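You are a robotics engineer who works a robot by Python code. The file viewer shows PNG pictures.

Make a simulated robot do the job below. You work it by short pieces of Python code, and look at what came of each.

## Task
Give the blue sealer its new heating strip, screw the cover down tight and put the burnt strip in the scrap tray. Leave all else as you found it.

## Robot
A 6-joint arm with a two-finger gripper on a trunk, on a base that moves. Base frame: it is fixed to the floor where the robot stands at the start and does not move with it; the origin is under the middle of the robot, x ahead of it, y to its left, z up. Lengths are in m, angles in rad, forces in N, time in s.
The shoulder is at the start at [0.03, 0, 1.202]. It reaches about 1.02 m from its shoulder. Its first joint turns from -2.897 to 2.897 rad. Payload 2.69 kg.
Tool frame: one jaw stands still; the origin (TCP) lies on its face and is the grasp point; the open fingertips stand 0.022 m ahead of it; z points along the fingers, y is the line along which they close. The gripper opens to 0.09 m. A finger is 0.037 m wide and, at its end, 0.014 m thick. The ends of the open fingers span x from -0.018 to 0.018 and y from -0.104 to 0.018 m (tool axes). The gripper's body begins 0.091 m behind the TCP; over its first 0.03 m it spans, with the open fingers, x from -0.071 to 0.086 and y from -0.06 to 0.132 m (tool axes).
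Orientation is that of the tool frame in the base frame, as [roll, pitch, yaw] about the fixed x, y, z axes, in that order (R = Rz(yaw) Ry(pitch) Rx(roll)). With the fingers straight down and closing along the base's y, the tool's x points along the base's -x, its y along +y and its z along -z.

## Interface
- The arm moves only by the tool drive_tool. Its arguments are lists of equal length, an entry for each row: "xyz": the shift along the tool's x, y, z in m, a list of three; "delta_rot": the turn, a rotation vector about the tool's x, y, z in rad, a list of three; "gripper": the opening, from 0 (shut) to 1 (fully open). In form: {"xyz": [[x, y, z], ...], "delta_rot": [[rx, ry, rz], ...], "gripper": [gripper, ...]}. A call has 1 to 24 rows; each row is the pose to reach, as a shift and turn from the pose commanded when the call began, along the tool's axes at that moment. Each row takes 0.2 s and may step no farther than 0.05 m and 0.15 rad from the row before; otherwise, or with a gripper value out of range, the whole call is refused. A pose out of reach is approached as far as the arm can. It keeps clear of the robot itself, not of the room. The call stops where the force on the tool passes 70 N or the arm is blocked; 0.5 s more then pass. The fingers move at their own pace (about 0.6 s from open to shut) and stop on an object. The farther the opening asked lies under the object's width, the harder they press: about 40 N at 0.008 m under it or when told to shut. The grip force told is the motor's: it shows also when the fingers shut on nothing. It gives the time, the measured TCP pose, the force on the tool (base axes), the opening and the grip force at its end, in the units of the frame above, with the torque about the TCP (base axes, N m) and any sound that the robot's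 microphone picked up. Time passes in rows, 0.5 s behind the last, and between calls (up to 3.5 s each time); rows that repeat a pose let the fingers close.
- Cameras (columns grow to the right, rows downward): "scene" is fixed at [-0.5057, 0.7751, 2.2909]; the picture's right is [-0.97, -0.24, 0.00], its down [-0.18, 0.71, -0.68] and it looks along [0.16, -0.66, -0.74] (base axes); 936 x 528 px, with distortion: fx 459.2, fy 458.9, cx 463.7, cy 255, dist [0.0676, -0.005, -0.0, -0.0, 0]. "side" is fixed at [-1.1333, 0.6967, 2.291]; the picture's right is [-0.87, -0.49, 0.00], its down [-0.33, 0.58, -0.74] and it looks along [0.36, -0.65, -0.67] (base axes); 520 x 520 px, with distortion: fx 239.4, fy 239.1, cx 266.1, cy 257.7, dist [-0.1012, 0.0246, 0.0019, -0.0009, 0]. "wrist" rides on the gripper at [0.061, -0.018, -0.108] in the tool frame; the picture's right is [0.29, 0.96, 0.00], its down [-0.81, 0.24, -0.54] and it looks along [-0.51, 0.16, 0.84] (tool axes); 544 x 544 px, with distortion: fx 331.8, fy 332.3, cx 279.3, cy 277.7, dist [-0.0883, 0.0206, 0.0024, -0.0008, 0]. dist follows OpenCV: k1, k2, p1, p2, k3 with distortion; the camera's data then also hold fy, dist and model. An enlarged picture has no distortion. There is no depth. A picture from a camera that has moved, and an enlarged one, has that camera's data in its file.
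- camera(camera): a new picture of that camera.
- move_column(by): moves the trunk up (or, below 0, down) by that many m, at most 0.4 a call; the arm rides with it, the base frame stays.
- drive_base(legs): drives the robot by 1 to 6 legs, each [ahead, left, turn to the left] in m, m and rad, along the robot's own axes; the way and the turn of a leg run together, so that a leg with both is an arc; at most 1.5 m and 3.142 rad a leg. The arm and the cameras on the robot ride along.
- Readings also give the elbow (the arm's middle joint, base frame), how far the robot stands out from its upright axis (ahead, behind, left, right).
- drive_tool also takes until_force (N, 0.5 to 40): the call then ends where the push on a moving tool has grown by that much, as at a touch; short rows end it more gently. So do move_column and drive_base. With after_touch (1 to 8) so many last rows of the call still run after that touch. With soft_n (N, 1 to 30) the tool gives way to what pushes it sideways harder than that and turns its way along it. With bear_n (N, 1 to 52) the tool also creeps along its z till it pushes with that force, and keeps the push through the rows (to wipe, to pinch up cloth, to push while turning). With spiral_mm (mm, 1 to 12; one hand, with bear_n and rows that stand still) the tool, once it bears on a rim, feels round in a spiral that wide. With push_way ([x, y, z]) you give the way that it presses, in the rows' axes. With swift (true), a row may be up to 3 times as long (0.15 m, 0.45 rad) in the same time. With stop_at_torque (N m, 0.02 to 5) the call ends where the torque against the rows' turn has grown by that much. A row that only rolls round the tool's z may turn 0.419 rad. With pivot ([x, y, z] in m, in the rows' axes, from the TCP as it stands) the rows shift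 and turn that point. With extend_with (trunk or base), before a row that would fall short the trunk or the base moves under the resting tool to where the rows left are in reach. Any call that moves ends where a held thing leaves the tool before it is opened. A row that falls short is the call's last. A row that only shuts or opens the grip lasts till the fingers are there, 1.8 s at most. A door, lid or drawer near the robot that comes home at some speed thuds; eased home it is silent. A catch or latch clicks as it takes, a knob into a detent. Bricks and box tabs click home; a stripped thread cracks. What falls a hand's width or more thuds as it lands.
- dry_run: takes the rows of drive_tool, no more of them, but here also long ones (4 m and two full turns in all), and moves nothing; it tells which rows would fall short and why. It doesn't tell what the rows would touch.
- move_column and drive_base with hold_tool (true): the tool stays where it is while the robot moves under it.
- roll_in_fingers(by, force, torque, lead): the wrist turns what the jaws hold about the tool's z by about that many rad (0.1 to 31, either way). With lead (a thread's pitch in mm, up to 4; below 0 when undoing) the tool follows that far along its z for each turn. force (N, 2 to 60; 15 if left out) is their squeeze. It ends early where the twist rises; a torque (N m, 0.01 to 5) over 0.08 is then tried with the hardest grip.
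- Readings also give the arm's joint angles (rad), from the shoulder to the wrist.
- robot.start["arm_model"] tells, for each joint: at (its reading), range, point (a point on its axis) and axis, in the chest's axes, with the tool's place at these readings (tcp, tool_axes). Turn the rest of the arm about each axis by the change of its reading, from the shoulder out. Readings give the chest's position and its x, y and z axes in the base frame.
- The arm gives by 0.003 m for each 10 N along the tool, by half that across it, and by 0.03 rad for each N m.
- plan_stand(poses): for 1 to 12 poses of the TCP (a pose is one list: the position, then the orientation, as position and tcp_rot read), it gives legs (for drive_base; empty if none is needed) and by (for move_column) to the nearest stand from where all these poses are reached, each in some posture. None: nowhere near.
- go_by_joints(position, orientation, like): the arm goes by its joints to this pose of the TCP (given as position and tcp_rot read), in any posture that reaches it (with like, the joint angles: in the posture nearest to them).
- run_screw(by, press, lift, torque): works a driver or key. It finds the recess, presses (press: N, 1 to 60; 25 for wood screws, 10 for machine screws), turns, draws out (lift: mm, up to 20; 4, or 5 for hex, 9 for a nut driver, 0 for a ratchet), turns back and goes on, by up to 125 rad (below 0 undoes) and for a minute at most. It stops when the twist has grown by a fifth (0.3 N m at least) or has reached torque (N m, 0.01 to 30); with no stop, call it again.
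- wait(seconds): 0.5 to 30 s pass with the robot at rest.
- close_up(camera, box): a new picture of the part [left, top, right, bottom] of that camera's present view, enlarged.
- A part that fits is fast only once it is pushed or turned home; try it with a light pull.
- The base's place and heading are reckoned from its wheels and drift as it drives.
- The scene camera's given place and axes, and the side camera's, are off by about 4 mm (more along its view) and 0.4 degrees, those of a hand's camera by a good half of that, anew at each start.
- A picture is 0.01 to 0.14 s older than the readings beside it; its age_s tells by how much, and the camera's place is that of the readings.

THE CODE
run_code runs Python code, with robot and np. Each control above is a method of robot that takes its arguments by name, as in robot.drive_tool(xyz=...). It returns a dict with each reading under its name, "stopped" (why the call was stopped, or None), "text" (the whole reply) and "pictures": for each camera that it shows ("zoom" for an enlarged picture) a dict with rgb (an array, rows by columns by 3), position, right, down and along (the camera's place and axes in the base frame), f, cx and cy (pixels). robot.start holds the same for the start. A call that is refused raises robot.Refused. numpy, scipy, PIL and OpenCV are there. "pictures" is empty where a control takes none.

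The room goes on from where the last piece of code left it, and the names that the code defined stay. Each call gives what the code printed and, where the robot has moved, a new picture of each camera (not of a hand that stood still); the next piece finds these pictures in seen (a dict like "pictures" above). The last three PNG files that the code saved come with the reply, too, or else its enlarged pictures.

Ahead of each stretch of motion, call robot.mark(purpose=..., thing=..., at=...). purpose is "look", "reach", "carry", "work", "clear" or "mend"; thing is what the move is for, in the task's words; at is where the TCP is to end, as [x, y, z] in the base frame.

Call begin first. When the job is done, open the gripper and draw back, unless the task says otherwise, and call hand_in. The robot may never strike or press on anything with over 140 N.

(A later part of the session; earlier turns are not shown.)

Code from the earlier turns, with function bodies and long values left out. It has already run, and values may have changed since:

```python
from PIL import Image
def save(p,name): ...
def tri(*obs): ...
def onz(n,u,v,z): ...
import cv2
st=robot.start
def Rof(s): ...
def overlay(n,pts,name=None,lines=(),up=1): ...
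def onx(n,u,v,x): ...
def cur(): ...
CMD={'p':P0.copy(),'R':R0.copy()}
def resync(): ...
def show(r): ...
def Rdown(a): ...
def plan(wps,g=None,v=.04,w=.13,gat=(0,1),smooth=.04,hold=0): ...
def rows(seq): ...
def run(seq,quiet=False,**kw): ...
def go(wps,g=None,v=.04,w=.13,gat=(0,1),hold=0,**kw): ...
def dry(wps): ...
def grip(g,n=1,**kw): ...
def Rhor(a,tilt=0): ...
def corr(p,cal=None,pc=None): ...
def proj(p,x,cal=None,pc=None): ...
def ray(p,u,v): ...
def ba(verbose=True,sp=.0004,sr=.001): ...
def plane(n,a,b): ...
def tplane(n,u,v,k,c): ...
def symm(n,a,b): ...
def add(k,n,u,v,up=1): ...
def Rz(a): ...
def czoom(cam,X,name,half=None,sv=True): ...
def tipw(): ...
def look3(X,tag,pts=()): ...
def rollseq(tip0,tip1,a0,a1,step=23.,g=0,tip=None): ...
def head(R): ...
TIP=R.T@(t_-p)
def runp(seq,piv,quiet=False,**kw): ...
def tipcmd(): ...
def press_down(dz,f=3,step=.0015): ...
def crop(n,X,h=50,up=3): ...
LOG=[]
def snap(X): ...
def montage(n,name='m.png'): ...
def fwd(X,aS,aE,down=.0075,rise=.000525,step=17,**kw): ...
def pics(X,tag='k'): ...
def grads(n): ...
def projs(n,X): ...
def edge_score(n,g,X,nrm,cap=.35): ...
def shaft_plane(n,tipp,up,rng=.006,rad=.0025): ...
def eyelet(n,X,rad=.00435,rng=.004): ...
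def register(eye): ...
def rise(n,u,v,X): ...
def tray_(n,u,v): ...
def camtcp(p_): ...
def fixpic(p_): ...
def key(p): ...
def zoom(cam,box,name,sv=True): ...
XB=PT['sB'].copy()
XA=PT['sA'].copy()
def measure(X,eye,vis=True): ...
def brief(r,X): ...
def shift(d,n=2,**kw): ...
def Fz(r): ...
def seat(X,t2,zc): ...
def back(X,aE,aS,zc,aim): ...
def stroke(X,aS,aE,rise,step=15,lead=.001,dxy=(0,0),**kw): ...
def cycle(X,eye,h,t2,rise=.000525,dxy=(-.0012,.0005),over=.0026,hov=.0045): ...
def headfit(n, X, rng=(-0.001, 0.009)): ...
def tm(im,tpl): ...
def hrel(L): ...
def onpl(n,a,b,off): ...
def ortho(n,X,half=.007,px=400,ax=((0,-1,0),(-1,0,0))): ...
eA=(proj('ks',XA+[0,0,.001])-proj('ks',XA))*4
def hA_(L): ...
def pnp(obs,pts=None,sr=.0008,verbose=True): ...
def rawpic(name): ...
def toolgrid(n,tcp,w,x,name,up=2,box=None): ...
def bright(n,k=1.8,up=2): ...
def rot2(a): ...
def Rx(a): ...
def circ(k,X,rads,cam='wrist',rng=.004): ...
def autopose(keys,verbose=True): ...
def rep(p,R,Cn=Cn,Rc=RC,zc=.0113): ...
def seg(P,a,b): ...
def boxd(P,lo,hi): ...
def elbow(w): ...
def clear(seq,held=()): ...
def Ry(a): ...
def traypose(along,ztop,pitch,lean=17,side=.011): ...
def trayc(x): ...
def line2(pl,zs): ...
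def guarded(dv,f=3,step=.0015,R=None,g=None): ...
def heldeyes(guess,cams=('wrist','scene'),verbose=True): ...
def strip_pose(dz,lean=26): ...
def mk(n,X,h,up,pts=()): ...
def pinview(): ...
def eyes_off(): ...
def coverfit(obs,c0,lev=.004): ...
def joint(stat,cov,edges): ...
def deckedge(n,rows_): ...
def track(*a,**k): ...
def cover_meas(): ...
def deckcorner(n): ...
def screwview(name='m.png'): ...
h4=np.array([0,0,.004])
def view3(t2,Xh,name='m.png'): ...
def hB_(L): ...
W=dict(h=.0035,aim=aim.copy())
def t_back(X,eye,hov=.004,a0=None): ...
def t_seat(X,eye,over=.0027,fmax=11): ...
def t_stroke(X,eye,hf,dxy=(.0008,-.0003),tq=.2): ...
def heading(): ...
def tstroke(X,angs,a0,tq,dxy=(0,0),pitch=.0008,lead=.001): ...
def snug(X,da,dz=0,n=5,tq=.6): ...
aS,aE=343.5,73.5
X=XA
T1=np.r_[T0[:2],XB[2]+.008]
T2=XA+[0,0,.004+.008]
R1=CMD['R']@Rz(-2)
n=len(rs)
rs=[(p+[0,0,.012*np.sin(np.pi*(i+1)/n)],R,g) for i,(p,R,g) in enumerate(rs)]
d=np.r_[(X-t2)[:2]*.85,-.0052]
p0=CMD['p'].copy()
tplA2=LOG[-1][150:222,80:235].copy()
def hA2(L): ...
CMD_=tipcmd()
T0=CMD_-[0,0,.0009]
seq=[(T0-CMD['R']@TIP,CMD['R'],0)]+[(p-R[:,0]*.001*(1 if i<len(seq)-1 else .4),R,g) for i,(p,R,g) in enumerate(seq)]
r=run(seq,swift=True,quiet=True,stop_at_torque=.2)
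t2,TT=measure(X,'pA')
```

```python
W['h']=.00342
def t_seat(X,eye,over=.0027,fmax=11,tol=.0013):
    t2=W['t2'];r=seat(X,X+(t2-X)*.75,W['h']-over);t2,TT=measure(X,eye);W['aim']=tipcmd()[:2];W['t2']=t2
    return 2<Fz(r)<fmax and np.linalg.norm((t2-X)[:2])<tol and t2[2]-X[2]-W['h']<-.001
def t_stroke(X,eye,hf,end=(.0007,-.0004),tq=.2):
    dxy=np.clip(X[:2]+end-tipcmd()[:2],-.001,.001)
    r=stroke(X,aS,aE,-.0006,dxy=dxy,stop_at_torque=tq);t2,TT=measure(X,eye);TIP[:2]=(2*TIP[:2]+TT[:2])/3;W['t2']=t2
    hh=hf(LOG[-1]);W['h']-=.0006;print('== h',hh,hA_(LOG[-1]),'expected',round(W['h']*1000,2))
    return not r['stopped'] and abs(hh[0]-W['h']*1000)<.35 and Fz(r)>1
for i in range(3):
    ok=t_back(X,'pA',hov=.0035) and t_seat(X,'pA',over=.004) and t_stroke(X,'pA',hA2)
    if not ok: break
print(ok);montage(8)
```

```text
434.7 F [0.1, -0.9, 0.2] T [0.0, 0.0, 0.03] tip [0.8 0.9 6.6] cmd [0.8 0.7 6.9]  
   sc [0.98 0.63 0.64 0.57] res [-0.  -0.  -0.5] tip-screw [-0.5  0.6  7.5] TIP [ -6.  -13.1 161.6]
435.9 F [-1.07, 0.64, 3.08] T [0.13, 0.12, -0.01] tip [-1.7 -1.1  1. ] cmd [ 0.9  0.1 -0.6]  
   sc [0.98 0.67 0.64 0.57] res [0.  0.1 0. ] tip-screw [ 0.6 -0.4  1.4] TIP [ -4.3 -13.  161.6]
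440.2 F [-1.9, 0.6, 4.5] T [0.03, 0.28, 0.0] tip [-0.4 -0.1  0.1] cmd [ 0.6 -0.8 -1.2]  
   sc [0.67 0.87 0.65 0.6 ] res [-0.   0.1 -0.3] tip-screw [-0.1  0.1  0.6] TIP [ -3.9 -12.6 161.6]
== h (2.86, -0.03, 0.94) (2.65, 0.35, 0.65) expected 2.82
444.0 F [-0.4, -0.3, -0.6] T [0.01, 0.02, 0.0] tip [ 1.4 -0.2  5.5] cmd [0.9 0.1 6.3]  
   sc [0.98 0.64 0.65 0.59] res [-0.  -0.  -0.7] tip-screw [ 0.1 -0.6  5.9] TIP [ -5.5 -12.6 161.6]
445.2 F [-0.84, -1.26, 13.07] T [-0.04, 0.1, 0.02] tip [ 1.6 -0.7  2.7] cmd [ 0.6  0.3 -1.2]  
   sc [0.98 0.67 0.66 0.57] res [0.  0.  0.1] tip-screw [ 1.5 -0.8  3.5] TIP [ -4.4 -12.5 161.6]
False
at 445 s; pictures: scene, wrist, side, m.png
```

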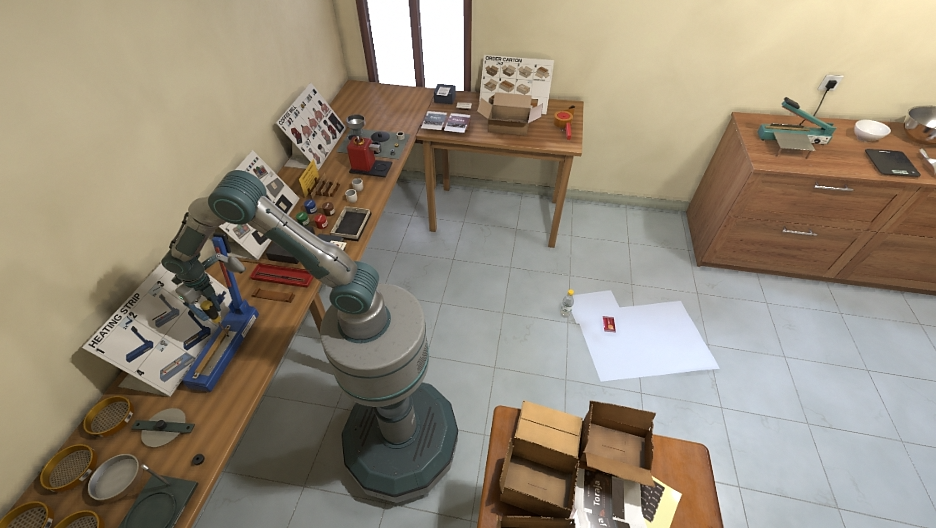

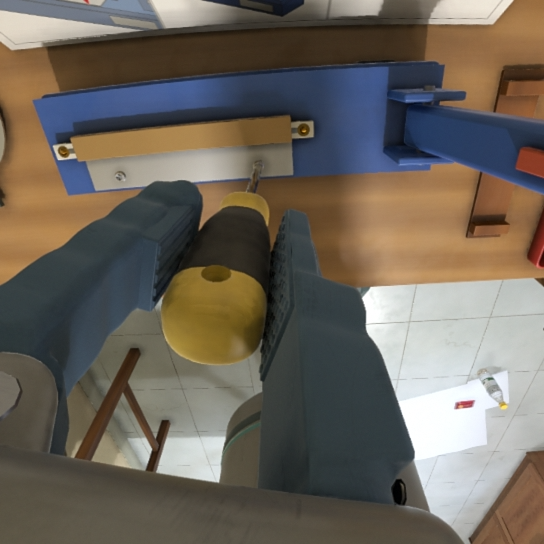

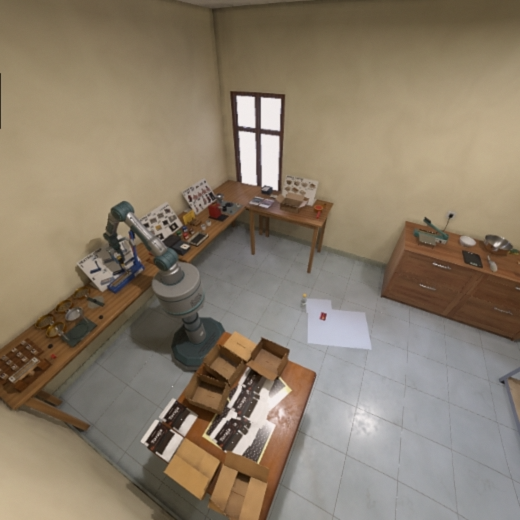

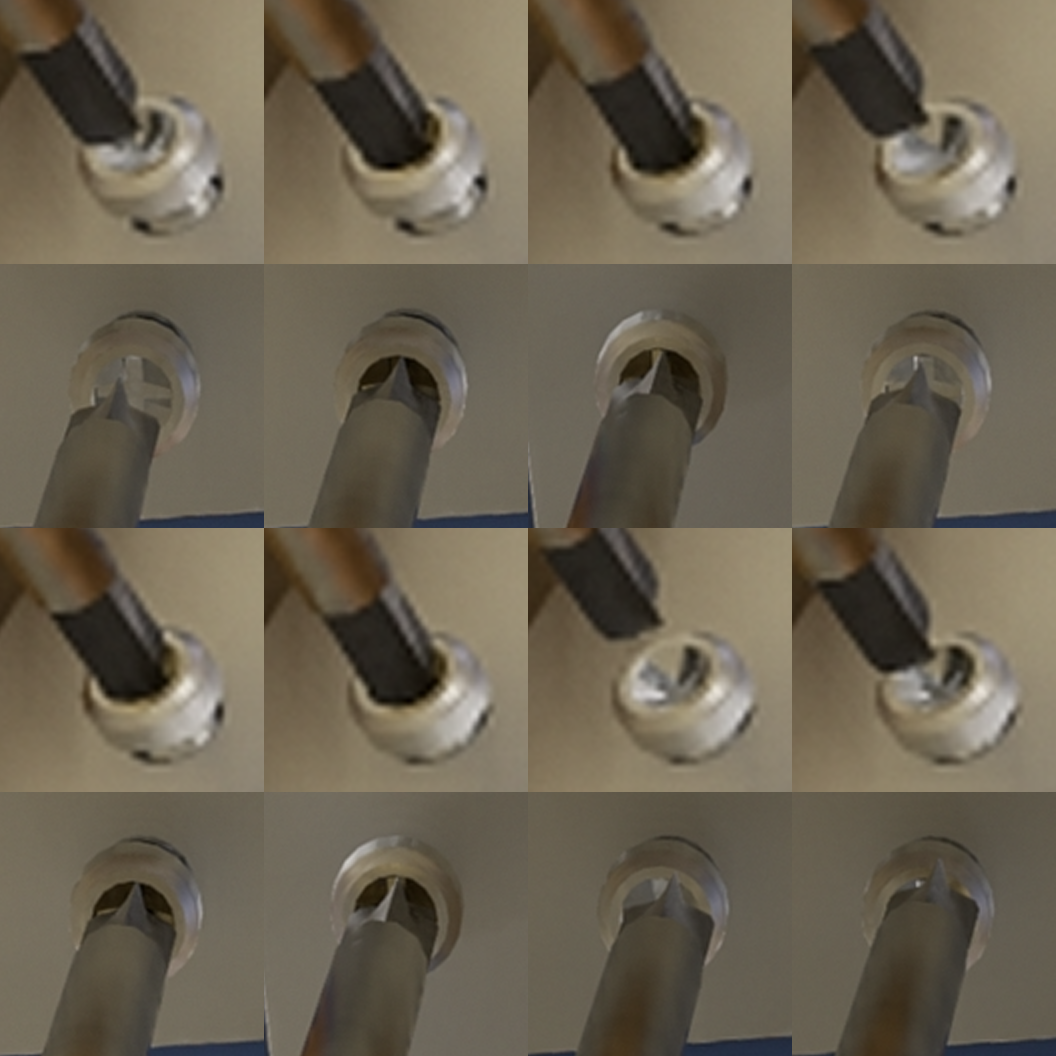

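```python
robot.mark(purpose='mend',thing='cover screw (inner)',at=(XA-Rdown(aS)@TIP).round(4).tolist())
p0=CMD['p'].copy();R=CMD['R'];d=np.array([-.0013,.0004,0])
r=run([(p0+[0,0,.003],R,0),(p0+d*.5+[0,0,.0055],R,0),(p0+d+[0,0,.0055],R,0),(p0+d+[0,0,.004],R,0),(p0+d+[0,0,.002],R,0),(p0+d,R,0),(p0+d,R,0),(p0+d,R,0)],quiet=True);brief(r,X)
t2,TT=measure(X,'pA');W['aim']=tipcmd()[:2];W['t2']=t2;montage(3)
```

```text
446.9 F [-0.63, 0.13, 2.86] T [0.01, 0.07, 0.01] tip [-0.9 -1.3  1.5] cmd [-0.7  0.7 -1.2]  
   sc [0.98 0.66 0.65 0.58] res [ 0.   0.1 -0.2] tip-screw [ 0.2 -0.2  1.3] TIP [ -3.7 -12.5 161.6]
at 447 s; pictures: scene, wrist, side, m.png
```

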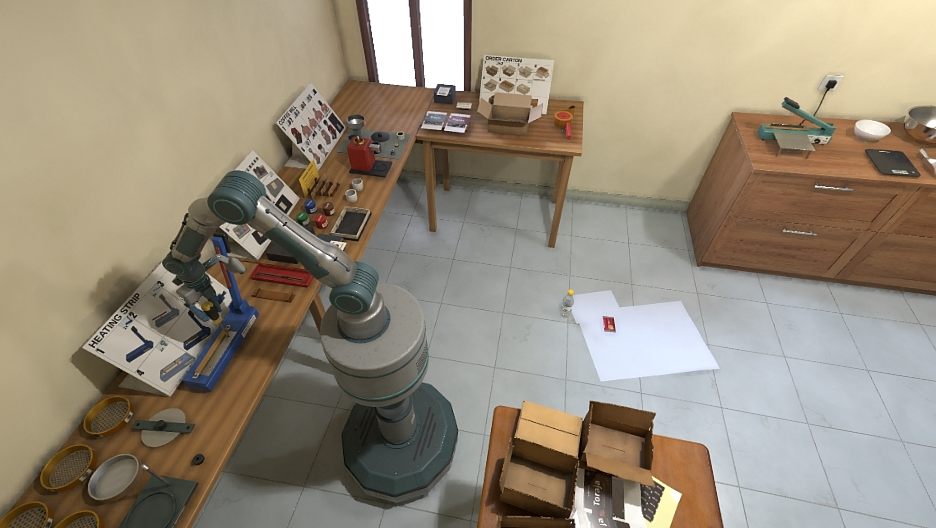

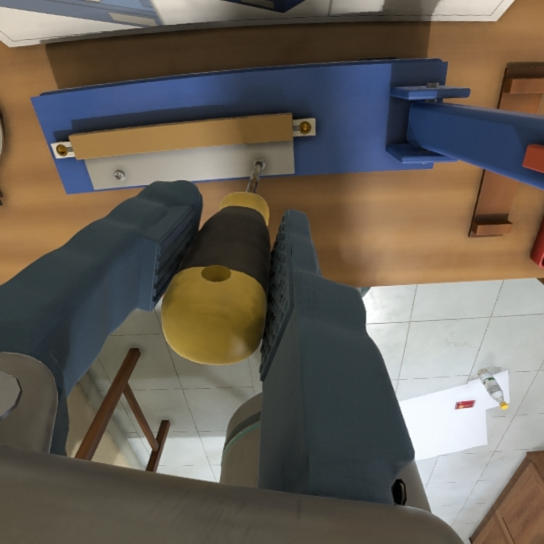

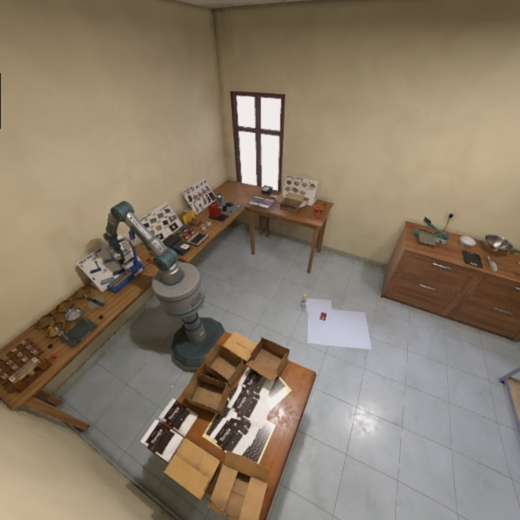

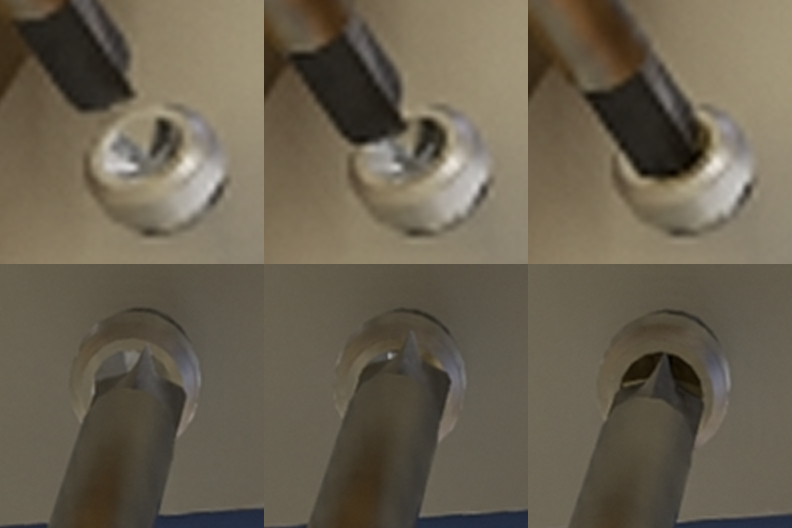

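```python
robot.mark(purpose='work',thing='cover screw (inner)',at=(XA-[0,0,.002]-Rdown(aS)@TIP).round(4).tolist())
def t_seat(X,eye,over=.0027,fmax=11,tol=.0013,bias=(-.0007,.0002,0)):
    t2=W['t2'];r=seat(X,X+(t2-X-bias)*.75,W['h']-over);t2,TT=measure(X,eye);W['aim']=tipcmd()[:2];W['t2']=t2
    return 2<Fz(r)<fmax and np.linalg.norm((t2-X)[:2])<tol and t2[2]-X[2]-W['h']<-.0008
ok=t_stroke(X,'pA',hA2,end=(.0002,-.0003))
for i in range(2):
    if not ok: break
    ok=t_back(X,'pA',hov=.0035) and t_seat(X,'pA',over=.0042) and t_stroke(X,'pA',hA2,end=(.0002,-.0003))
print(ok);montage(8)
```

```text
451.1 F [1.2, -0.2, 2.4] T [-0.01, -0.1, 0.0] tip [ 0.1 -0.2 -1. ] cmd [ 0.1 -0.7 -1.8]  
   sc [0.63 0.83 0.67 0.6 ] res [-0.   0.1 -0.4] tip-screw [ 0.1 -0.1 -0.4] TIP [ -4.3 -12.4 161.6]
== h (2.2, -0.01, 0.92) (2.12, 0.25, 0.64) expected 2.22
454.9 F [0.1, 0.7, -0.8] T [0.0, -0.01, -0.05] tip [-0.2 -0.8  5. ] cmd [-0.7  0.7  5.7]  
   sc [0.98 0.63 0.63 0.57] res [-0.1 -0.1 -0.7] tip-screw [-3.2  0.7  5.7] TIP [ -7.  -12.4 161.6]
False
at 455 s; pictures: scene, wrist, side, m.png
```

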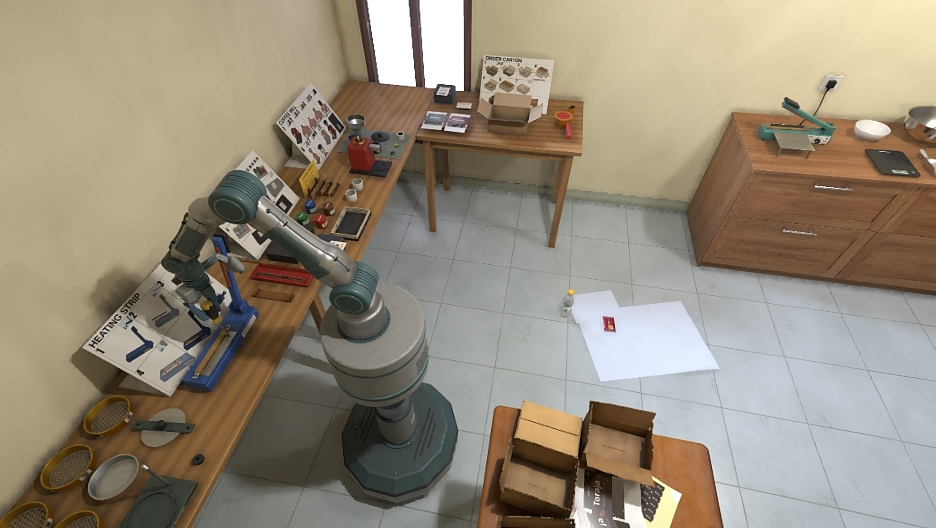

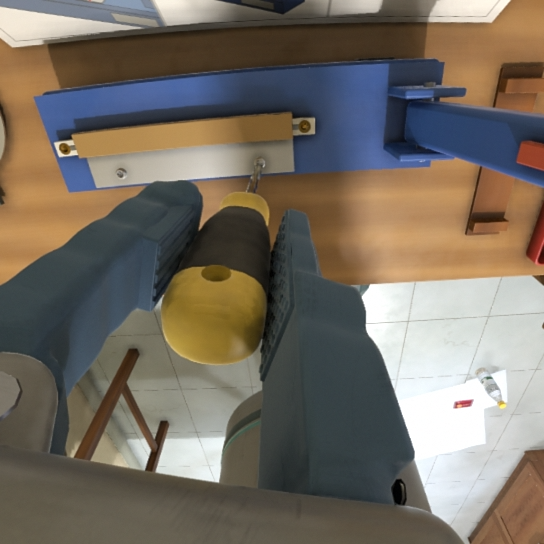

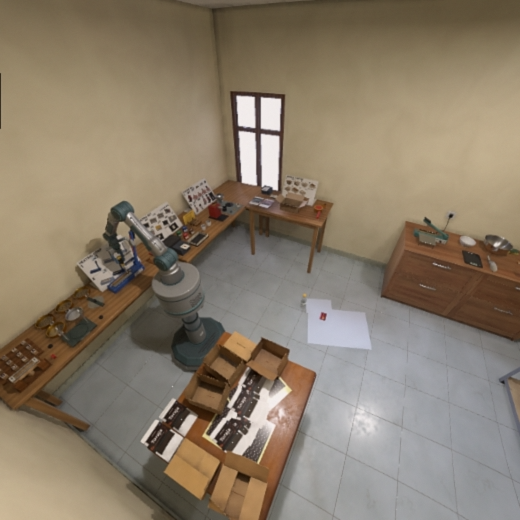

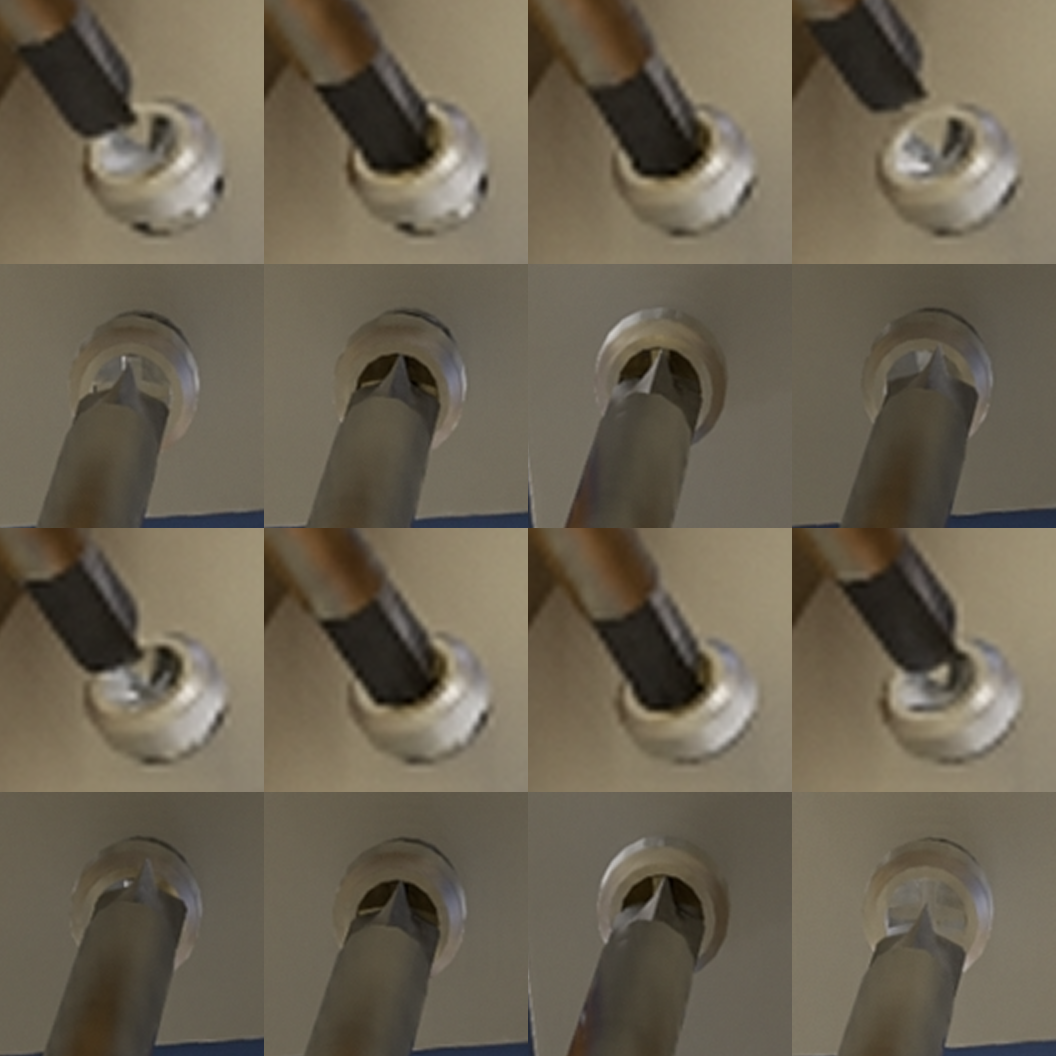

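```python
Ls=LOG[-3];hS=.00282
tS=Ls[45:125,50:150].copy();tW=Ls[264+118:264+190,85:185].copy()
def emap(im):
    g=cv2.GaussianBlur(np.log(im.astype(np.float32).mean(2)+10),(0,0),1.2);return np.sqrt(np.hypot(cv2.Sobel(g,-1,1,0),cv2.Sobel(g,-1,0,1)))
def bitoff(L):
    a=cv2.matchTemplate(cv2.copyMakeBorder(L[:264],80,0,80,0,cv2.BORDER_REPLICATE),tS,cv2.TM_CCOEFF_NORMED);_,m1,_,l1=cv2.minMaxLoc(a)
    b=cv2.matchTemplate(emap(L[264:]),emap(Ls[264:])[118:190,85:185],cv2.TM_CCOEFF_NORMED,mask=mW);b[~np.isfinite(b)]=0;_,m2,_,l2=cv2.minMaxLoc(b)
    d=np.r_[np.array(l1)-80-(50,45),np.array(l2)-(85,118)].astype(float)
    x=np.linalg.lstsq(JJ,d,rcond=None)[0];return x.round(2),round(m1,2),round(m2,2),round(float(np.linalg.norm(JJ@x-d)),1)
mW=np.zeros((72,100),np.float32);cv2.fillPoly(mW,[np.array([(12,12),(35,6),(42,0),(58,0),(66,10),(90,20),(80,71),(0,71),(0,55)])],1)
Q=XA+[0,0,.008];JJ=np.array([np.r_[(proj('ks',Q+e*.001)-proj('ks',Q))*4,(proj('kw',Q+e*.001)-proj('kw',Q))*2] for e in np.eye(3)]).T;print(JJ.round(1))
for i in (-11,-10,-8,-7,-5,-4,-3,-1): print(i,bitoff(LOG[i]))
```

```text
[[-11.7  -7.6  -4.9]
 [ -2.7  10.9  -7.4]
 [ -0.6 -14.6  -0.8]
 [-15.    0.1   3.5]]
-11 (array([-0.01,  0.7 ,  6.09]), 0.94, 0.83, 2.0)
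-10 (array([ 0.15, -0.11,  1.17]), 0.98, 0.93, 0.6)
-8 (array([0.93, 0.05, 5.86]), 0.91, 0.84, 2.0)
-7 (array([ 0.14, -0.08,  0.71]), 0.99, 0.93, 1.0)
-5 (array([ 1.98, -1.38,  6.31]), 0.82, 0.8, 6.8)
-4 (array([ 2.23, -1.01,  2.81]), 0.95, 0.81, 0.5)
-3 (array([0., 0., 0.]), 1.0, 1.0, 0.0)
-1 (array([-0.62, -0.35,  4.37]), 0.97, 0.82, 8.2)
at 455 s; pictures: none, as the robot has not moved
```

```python
tS=Ls[45:108,50:135].copy()
for i in (-11,-10,-8,-7,-5,-4,-3,-1): print(i,bitoff(LOG[i]))
def a_seat(over=.0042,fmax=11):
    o,m1,m2,res=bitoff(LOG[-1]);print('hover',o,m1,m2,res)
    if res>6 or np.linalg.norm(o[:2])>3: return False
    r=seat(X,X+np.r_[o[:2],0]*.00085,W['h']-over);t2,TT=measure(X,'pA');W['aim']=tipcmd()[:2]
    o,m1,m2,res=bitoff(LOG[-1]);print('seated',o,m1,m2,res,'exp',round((W['h']-hS)*1000,2))
    return 1.5<Fz(r)<fmax and np.linalg.norm(o[:2])<.6 and abs(o[2]-(W['h']-hS)*1000)<.6
def a_back(hov=.0035):
    r=back(X,aE,aS,W['h']+hov,W['aim']);measure(X,'pA');return not r['stopped']
TIP[:2]=(-.0045,-.0124)
ok=a_seat() and t_stroke(X,'pA',hA2,end=(.0004,-.0003))
for i in range(2):
    if not ok: break
    ok=a_back() and a_seat() and t_stroke(X,'pA',hA2,end=(.0004,-.0003))
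print(ok);montage(8)
```

```text
-11 (array([0.02, 0.69, 6.21]), 0.93, 0.83, 1.9)
-10 (array([ 0.13, -0.13,  1.12]), 0.98, 0.93, 0.0)
-8 (array([0.93, 0.03, 5.93]), 0.92, 0.84, 2.5)
-7 (array([ 0.14, -0.08,  0.71]), 0.99, 0.93, 1.0)
-5 (array([ 2.01, -1.39,  6.43]), 0.85, 0.8, 6.7)
-4 (array([ 2.24, -1.03,  2.88]), 0.94, 0.81, 1.0)
-3 (array([0., 0., 0.]), 1.0, 1.0, 0.0)
-1 (array([-0.65, -0.35,  4.24]), 0.96, 0.82, 8.3)
hover [-0.65 -0.35  4.24] 0.96 0.82 8.3
False
at 455 s; pictures: m.png
```

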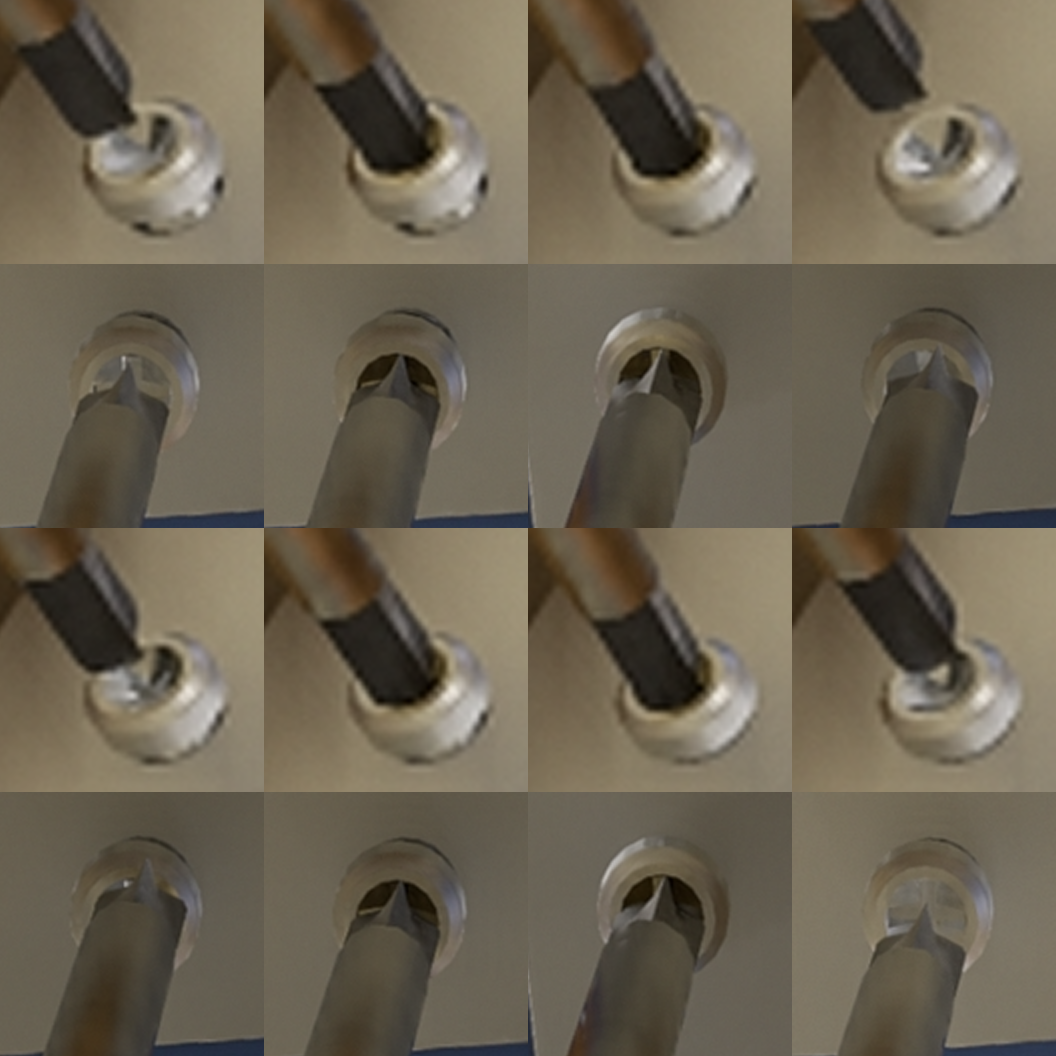

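```python
def a_seat(over=.0042,fmax=11):
    o,m1,m2,res=bitoff(LOG[-1]);print('hover',o,m1,m2,res)
    if res>13 or np.linalg.norm(o[:2])>3: return False
    r=seat(X,X+np.r_[o[:2],0]*.0008,W['h']-over);t2,TT=measure(X,'pA');W['aim']=tipcmd()[:2]
    o,m1,m2,res=bitoff(LOG[-1]);print('seated',o,m1,m2,res,'exp',round((W['h']-hS)*1000,2))
    return 1.5<Fz(r)<fmax and np.linalg.norm(o[:2])<.6 and abs(o[2]-(W['h']-hS)*1000)<.6
ok=a_seat() and t_stroke(X,'pA',hA2,end=(.0004,-.0003))
for i in range(2):
    if not ok: break
    ok=a_back() and a_seat() and t_stroke(X,'pA',hA2,end=(.0004,-.0003))
print(ok);montage(8)
```

```text
hover [-0.65 -0.35  4.24] 0.96 0.82 8.3
456.5 F [-0.32, 0.29, 4.39] T [0.03, -0.03, 0.04] tip [ 0.8 -0.8 -0.1] cmd [ 0.3  0.6 -2. ]  
   sc [0.98 0.68 0.64 0.59] res [ 0.   0.  -0.1] tip-screw [0.  0.1 0.3] TIP [ -4.1 -12.5 161.6]
seated [ 0.06  0.02 -0.56] 0.98 0.94 0.2 exp -0.6
460.6 F [0.7, 0.0, 5.8] T [0.11, -0.02, -0.01] tip [ 0.8 -1.6 -1. ] cmd [ 0.3 -0.7 -2.6]  
   sc [0.63 0.85 0.67 0.6 ] res [-0.   0.1 -0.4] tip-screw [ 0.   0.1 -0.5] TIP [ -3.5 -12.  161.6]
== h (1.63, -0.03, 0.92) (1.55, 0.24, 0.64) expected 1.62
464.3 F [-0.6, 0.1, -0.5] T [-0.05, -0.01, -0.02] tip [-1.8 -1.1  5.4] cmd [0.3 0.6 5.1]  
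   sc [0.98 0.64 0.63 0.57] res [-0.   0.  -0.2] tip-screw [-1.7 -0.1  5.6] TIP [ -4.2 -12.1 161.6]
hover [-0.92 -0.44  4.4 ] 0.97 0.83 0.9
465.8 F [-0.89, -0.37, 2.98] T [0.01, 0.09, 0.04] tip [ 0.5 -0.3 -0.7] cmd [ 1.   0.9 -2.6]  
   sc [0.98 0.67 0.64 0.61] res [ 0.   0.1 -0.1] tip-screw [ 0.6 -0.3 -0.6] TIP [ -2.8 -11.9 161.6]
seated [ 0.17  0.04 -1.24] 0.98 0.92 0.3 exp -1.2
470.1 F [0.0, 0.6, 6.6] T [0.05, 0.11, 0.01] tip [-0.4 -0.5 -0.5] cmd [ 0.3 -0.4 -3.2]  
   sc [0.62 0.84 0.67 0.61] res [-0.   0.1 -0.5] tip-screw [-0.2  0.2 -0.3] TIP [ -3.3 -11.8 161.6]
== h (1.06, -0.05, 0.93) (0.98, 0.22, 0.64) expected 1.02
473.9 F [0.0, -0.5, -1.5] T [-0.03, -0.01, 0.01] tip [-0.   1.1  4.4] cmd [1.  0.9 4.5]  
   sc [0.98 0.66 0.66 0.57] res [-0.   0.  -0.3] tip-screw [1.  0.2 4.3] TIP [ -3.2 -11.8 161.6]
hover [1.22 0.24 3.28] 0.97 0.77 0.5
475.4 F [0.08, 0.31, 2.9] T [0.06, -0.05, -0.02] tip [-1.  -0.1 -2.3] cmd [ 0.1  0.7 -3.2]  
   sc [0.98 0.66 0.65 0.6 ] res [ 0.   0.1 -0.1] tip-screw [ 0.7 -0.4 -2. ] TIP [ -1.9 -11.8 161.6]
seated [ 0.08 -0.07 -2.  ] 0.97 0.93 0.8 exp -1.8
479.6 F [1.5, -0.1, 3.2] T [0.01, -0.07, 0.01] tip [-0.3 -1.  -2.4] cmd [ 0.3 -0.6 -3.8]  
   sc [0.65 0.84 0.67 0.6 ] res [-0.   0.1 -0.3] tip-screw [ 0.1 -0.  -2.5] TIP [ -2.4 -11.6 161.6]
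== h (0.4, -0.03, 0.92) (0.35, 0.16, 0.65) expected 0.42
True
at 480 s; pictures: scene, wrist, side, m.png
```

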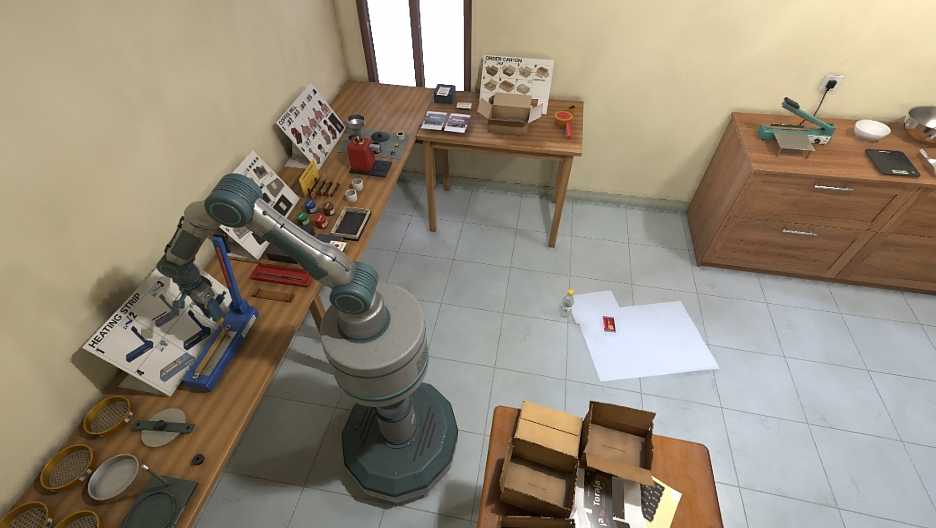

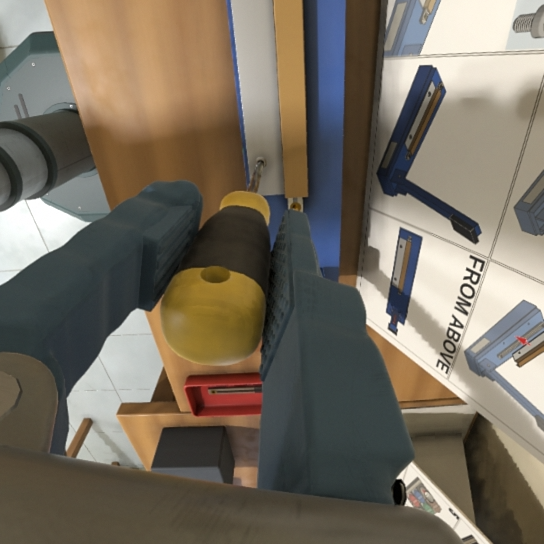

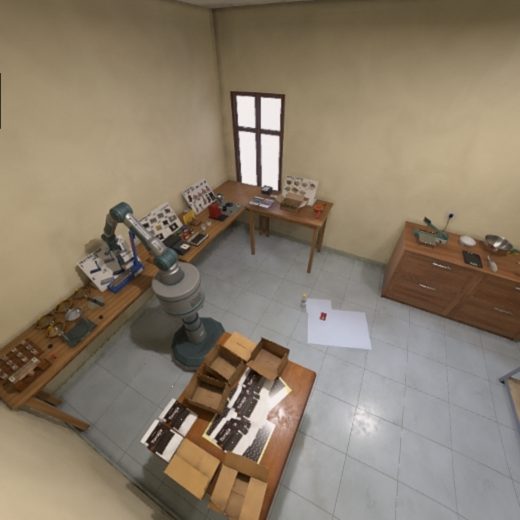

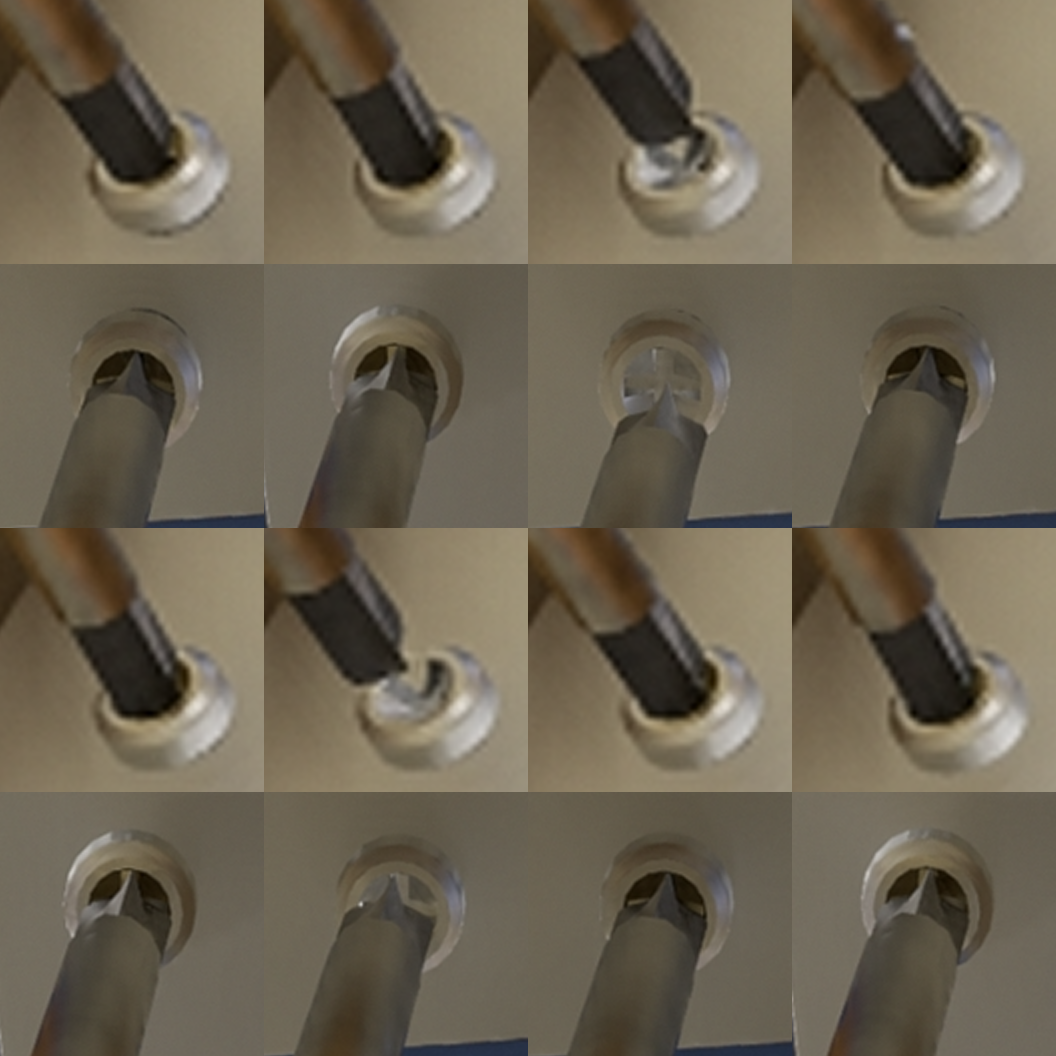

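```python
ok=a_back() and a_seat()
if ok:
    st_=np.array([6,12]+[15]*7+[11,9,7,6,5,4,3,3,3,2,2,2]);print(st_.sum(),len(st_))
    angs=aS-np.cumsum(st_);T0=tipcmd();seq=[]
    for i,a in enumerate(angs):
        R=Rdown(a);s=(aS-a)/180
        xy=T0[:2]+(X[:2]+[.0003,0]-T0[:2])*s
        seq.append((np.r_[xy,T0[2]-.0004*s-.0034*min(1,(i+1)/11)]-R@TIP-R[:,0]*.001*st_[i]/15,R,0))
    r=run(seq,swift=True,quiet=True,stop_at_torque=.6);brief(r,X);print(heading());print(r['text'])
    t2,TT=measure(X,'pA');print(hA2(LOG[-1]),hA_(LOG[-1]))
print(ok);montage(3)
```

```text
483.1 F [-0.8, -0.3, -0.2] T [-0.01, -0.02, -0.01] tip [-0.6 -0.2  4.3] cmd [0.1 0.7 3.9]  
   sc [0.98 0.62 0.64 0.59] res [-0.   0.  -0.6] tip-screw [-1.  -1.   4.5] TIP [ -2.7 -11.6 161.6]
hover [-0.76 -1.06  3.48] 0.98 0.81 2.0
484.6 F [0.0, -0.42, 5.13] T [-0.05, 0.11, -0.04] tip [-0.1 -0.4 -1.6] cmd [ 0.7  1.6 -3.8]  
   sc [0.98 0.68 0.65 0.62] res [ 0.   0.1 -0.1] tip-screw [ 1.2 -0.5 -1.8] TIP [ -1.  -11.5 161.6]
seated [ 0.    0.08 -2.59] 0.96 0.92 0.3 exp -2.4
180 21
489.1 F [-0.1, 0.7, 11.6] T [-0.14, -0.04, 0.02] tip [ 1.3 -0.6 -3.1] cmd [ 0.4 -0.  -7.6]  
163.52215473033695
clock: 489.1
position: [0.5398, 0.0918, 1.0229]
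tcp_rot: [3.137, 0.006, 2.854]
ft_force: [-0.1, 0.7, 11.6]
torque: [-0.14, -0.04, 0.02]
gripper_width: 0.0317
grip_force: 39.8
joint angles: [-0.178, 0.548, 0.0, 1.904, 0.0, 0.679, 0.464]
elbow: [0.2753, 0.0449, 1.5284]
joints allow a turn about the tool's z of: [2.443, -3.491]
trunk travel left (down, up): [-0.27, 0.27]
robot x, y, heading: [-0.0035, 0.0012, -0.006]
stands out: [0.654, 0.27, 0.27, 0.27]
chest position: [0.0024, 0.0005, 1.201]
chest axes: [[1.0, 0.0, -0.0022], [0.0, 1.0, -0.0005], [0.0022, 0.0005, 1.0]]
   sc [0.74 0.6  0.68 0.62] res [ 0.  -0.  -0.3] tip-screw [ 0.4 -0.3 -2.4] TIP [ -2.1 -11.3 161.6]
(0.09, -0.06, 0.92) (-0.06, 0.16, 0.66)
True
at 489 s; pictures: scene, wrist, side, m.png
```

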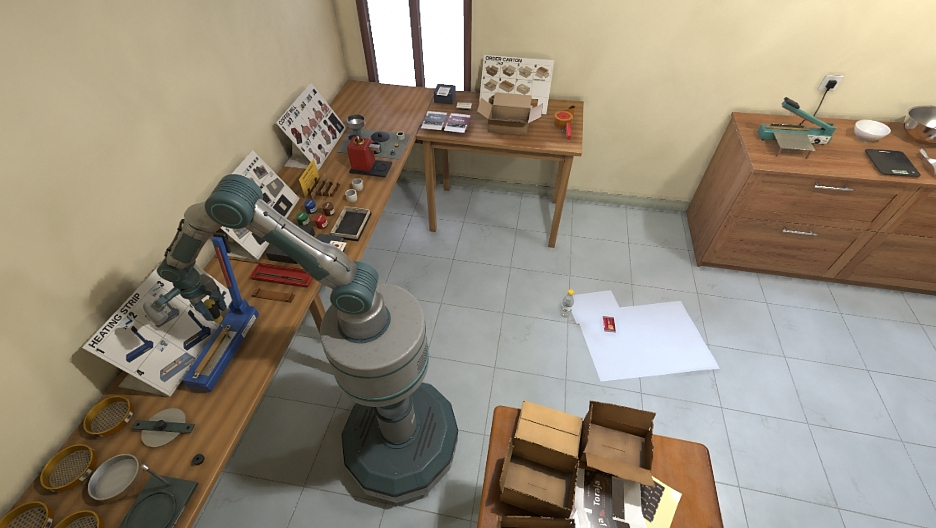

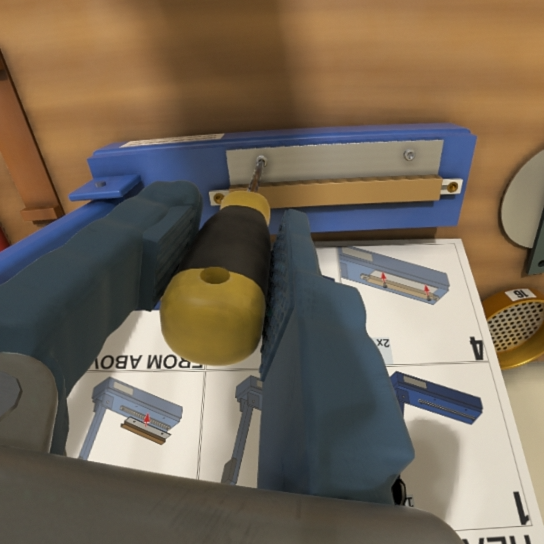

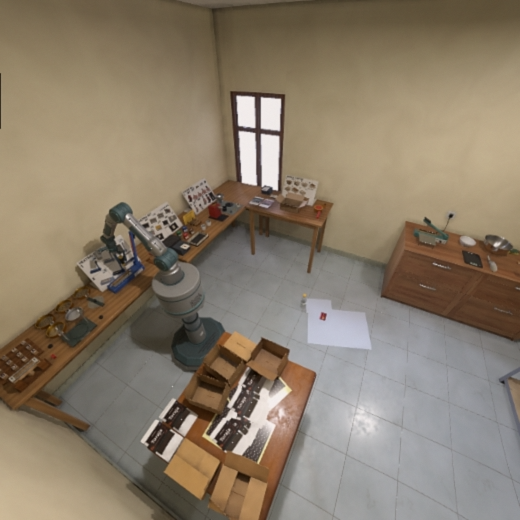

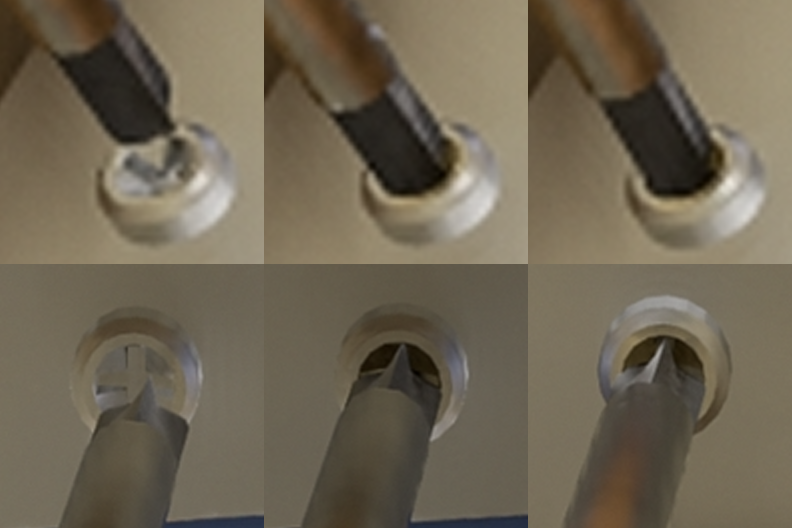

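```python
st_=np.array([4,7,8,8,8,7,6,6,5,5,4,4,3,3,3,3,2,2,2]);print(st_.sum(),len(st_))
a0=163.5;angs=a0-np.cumsum(st_);T0=tipcmd();seq=[]
for i,a in enumerate(angs):
    R=Rdown(a);s=(a0-a)/90
    seq.append((T0+[0,-.0002*s,-.0002*s-.0008*min(1,(i+1)/6)]-R@TIP-R[:,0]*.001*st_[i]/15,R,0))
r=run(seq,swift=True,quiet=True,stop_at_torque=.58);brief(r,X);print(heading());print(r['text'])
t2,TT=measure(X,'pA');print(hA2(LOG[-1]),hA_(LOG[-1]));montage(3)
```

```text
90 19
clock: 494.3
position: [0.5521, 0.082, 1.0227]
tcp_rot: [-3.135, 0.002, 1.661]
ft_force: [-0.1, 0.1, 1.1]
torque: [-0.01, 0.01, 0.04]
gripper_width: 0.0317
grip_force: 40.0
joint angles: [-0.157, 0.569, 0.0, 1.862, -0.002, 0.714, 1.639]
elbow: [0.2756, 0.0391, 1.5216]
joints allow a turn about the tool's z of: [1.222, -4.538]
trunk travel left (down, up): [-0.27, 0.27]
robot x, y, heading: [-0.003
494.3 F [-0.1, 0.1, 1.1] T [-0.01, 0.01, 0.04] tip [-0.  -3.3 -3.2] cmd [-0.  -3.3 -3.2] stopped in row 12: the torque grew by the amount a 
95.16828977122974
clock: 494.3
position: [0.5521, 0.082, 1.0227]
tcp_rot: [-3.135, 0.002, 1.661]
ft_force: [-0.1, 0.1, 1.1]
torque: [-0.01, 0.01, 0.04]
gripper_width: 0.0317
grip_force: 40.0
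joint angles: [-0.157, 0.569, 0.0, 1.862, -0.002, 0.714, 1.639]
elbow: [0.2756, 0.0391, 1.5216]
joints allow a turn about the tool's z of: [1.222, -4.538]
trunk travel left (down, up): [-0.27, 0.27]
robot x, y, heading: [-0.0035, 0.0012, -0.006]
stands out: [0.697, 0.27, 0.27, 0.27]
chest position: [0.0045, 0.0009, 1.2005]
chest axes: [[1.0, 0.0, -0.0031], [0.0, 1.0, -0.0004], [0.0031, 0.0004, 1.0]]
stopped in row 12: the torque grew by the amount asked; the commanded pose is now the measured one
   sc [0.81 0.85 0.6  0.61] res [-0.   0.   0.1] tip-screw [ 0.  -0.1 -2.6] TIP [ -0.4 -10.9 161.6]
(0.02, -0.11, 0.91) (-0.03, 0.08, 0.7)
at 494 s; pictures: scene, wrist, side, m.png
```

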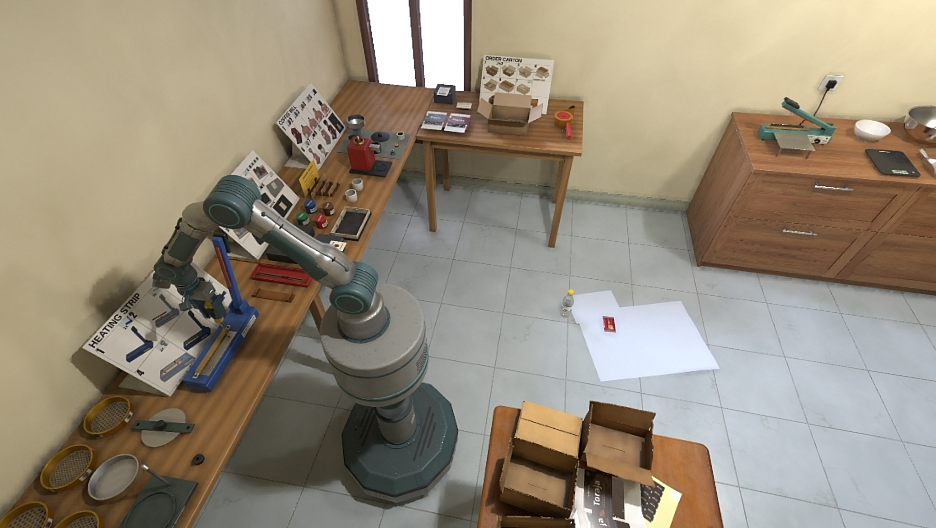

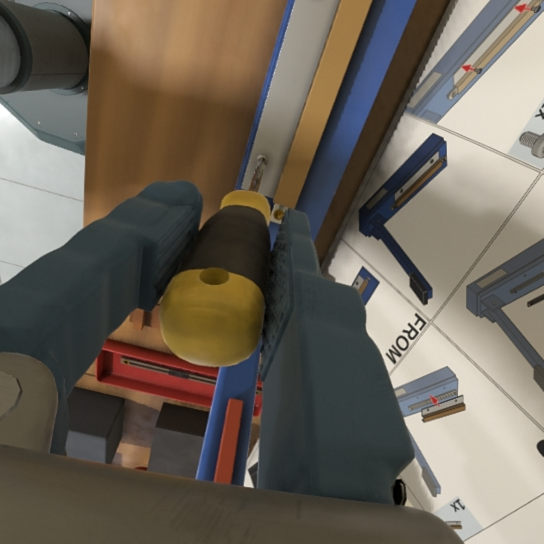

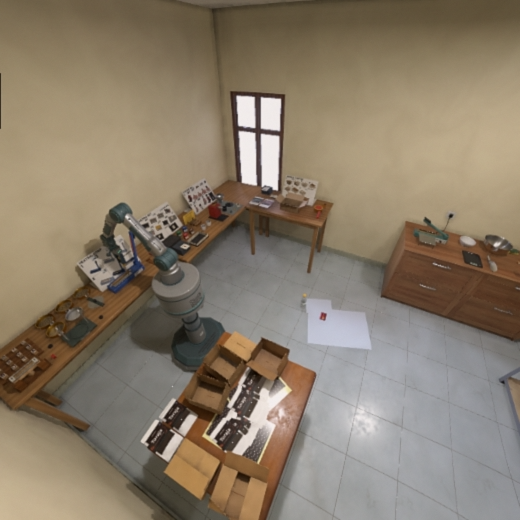

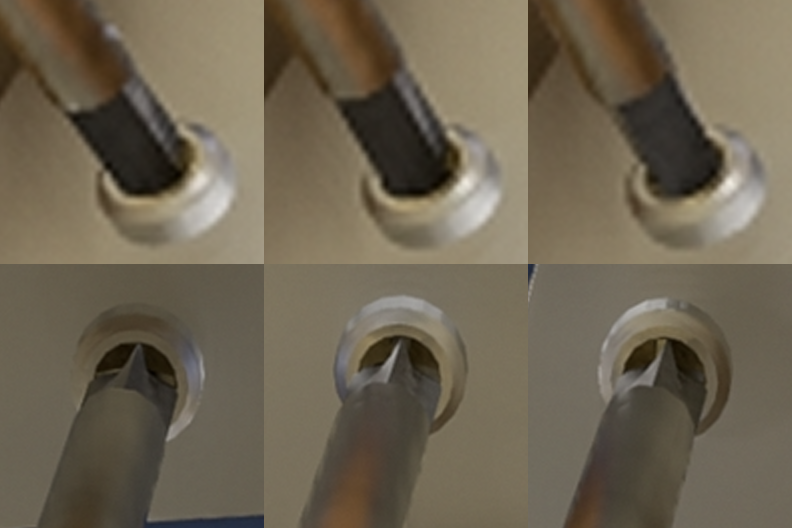

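```python
print([k for k in st])
TIP[:2]=(-.001,-.011)
r=snug(X,8,dz=.0055,n=5,tq=.65);print(r['text'][-200:])
t2,TT=measure(X,'pA');print(hA2(LOG[-1]),hA_(LOG[-1]));montage(3)
```

```text
['stopped', 'text', 'clock', 'position', 'tcp_rot', 'ft_force', 'torque', 'gripper_width', 'grip_force', 'joint angles', 'elbow', 'trunk travel left (down, up)', 'robot x, y, heading', 'stands out', 'chest position', 'chest axes', 'pictures', 'arm_model']
496.8 F [-0.8, -0.2, 12.2] T [-0.05, 0.26, 0.64] tip [ 0.8 -1.  -2.1] cmd [ 0.7 -0.9 -8.7]  
heading 88.2 axial torque 0.639 None
obot x, y, heading: [-0.0035, 0.0012, -0.006]
stands out: [0.694, 0.27, 0.27, 0.27]
chest position: [0.003, -0.0003, 1.2013]
chest axes: [[1.0, 0.0, -0.002], [0.0, 1.0, -0.0002], [0.002, 0.0002, 1.0]]
   sc [0.56 0.81 0.59 0.63] res [-0.   0.  -0.1] tip-screw [ 0.2  0.5 -2.2] TIP [  0.2 -10.5 161.6]
(0.09, -0.06, 0.92) (0.03, 0.13, 0.7)
at 497 s; pictures: scene, wrist, side, m.png
```

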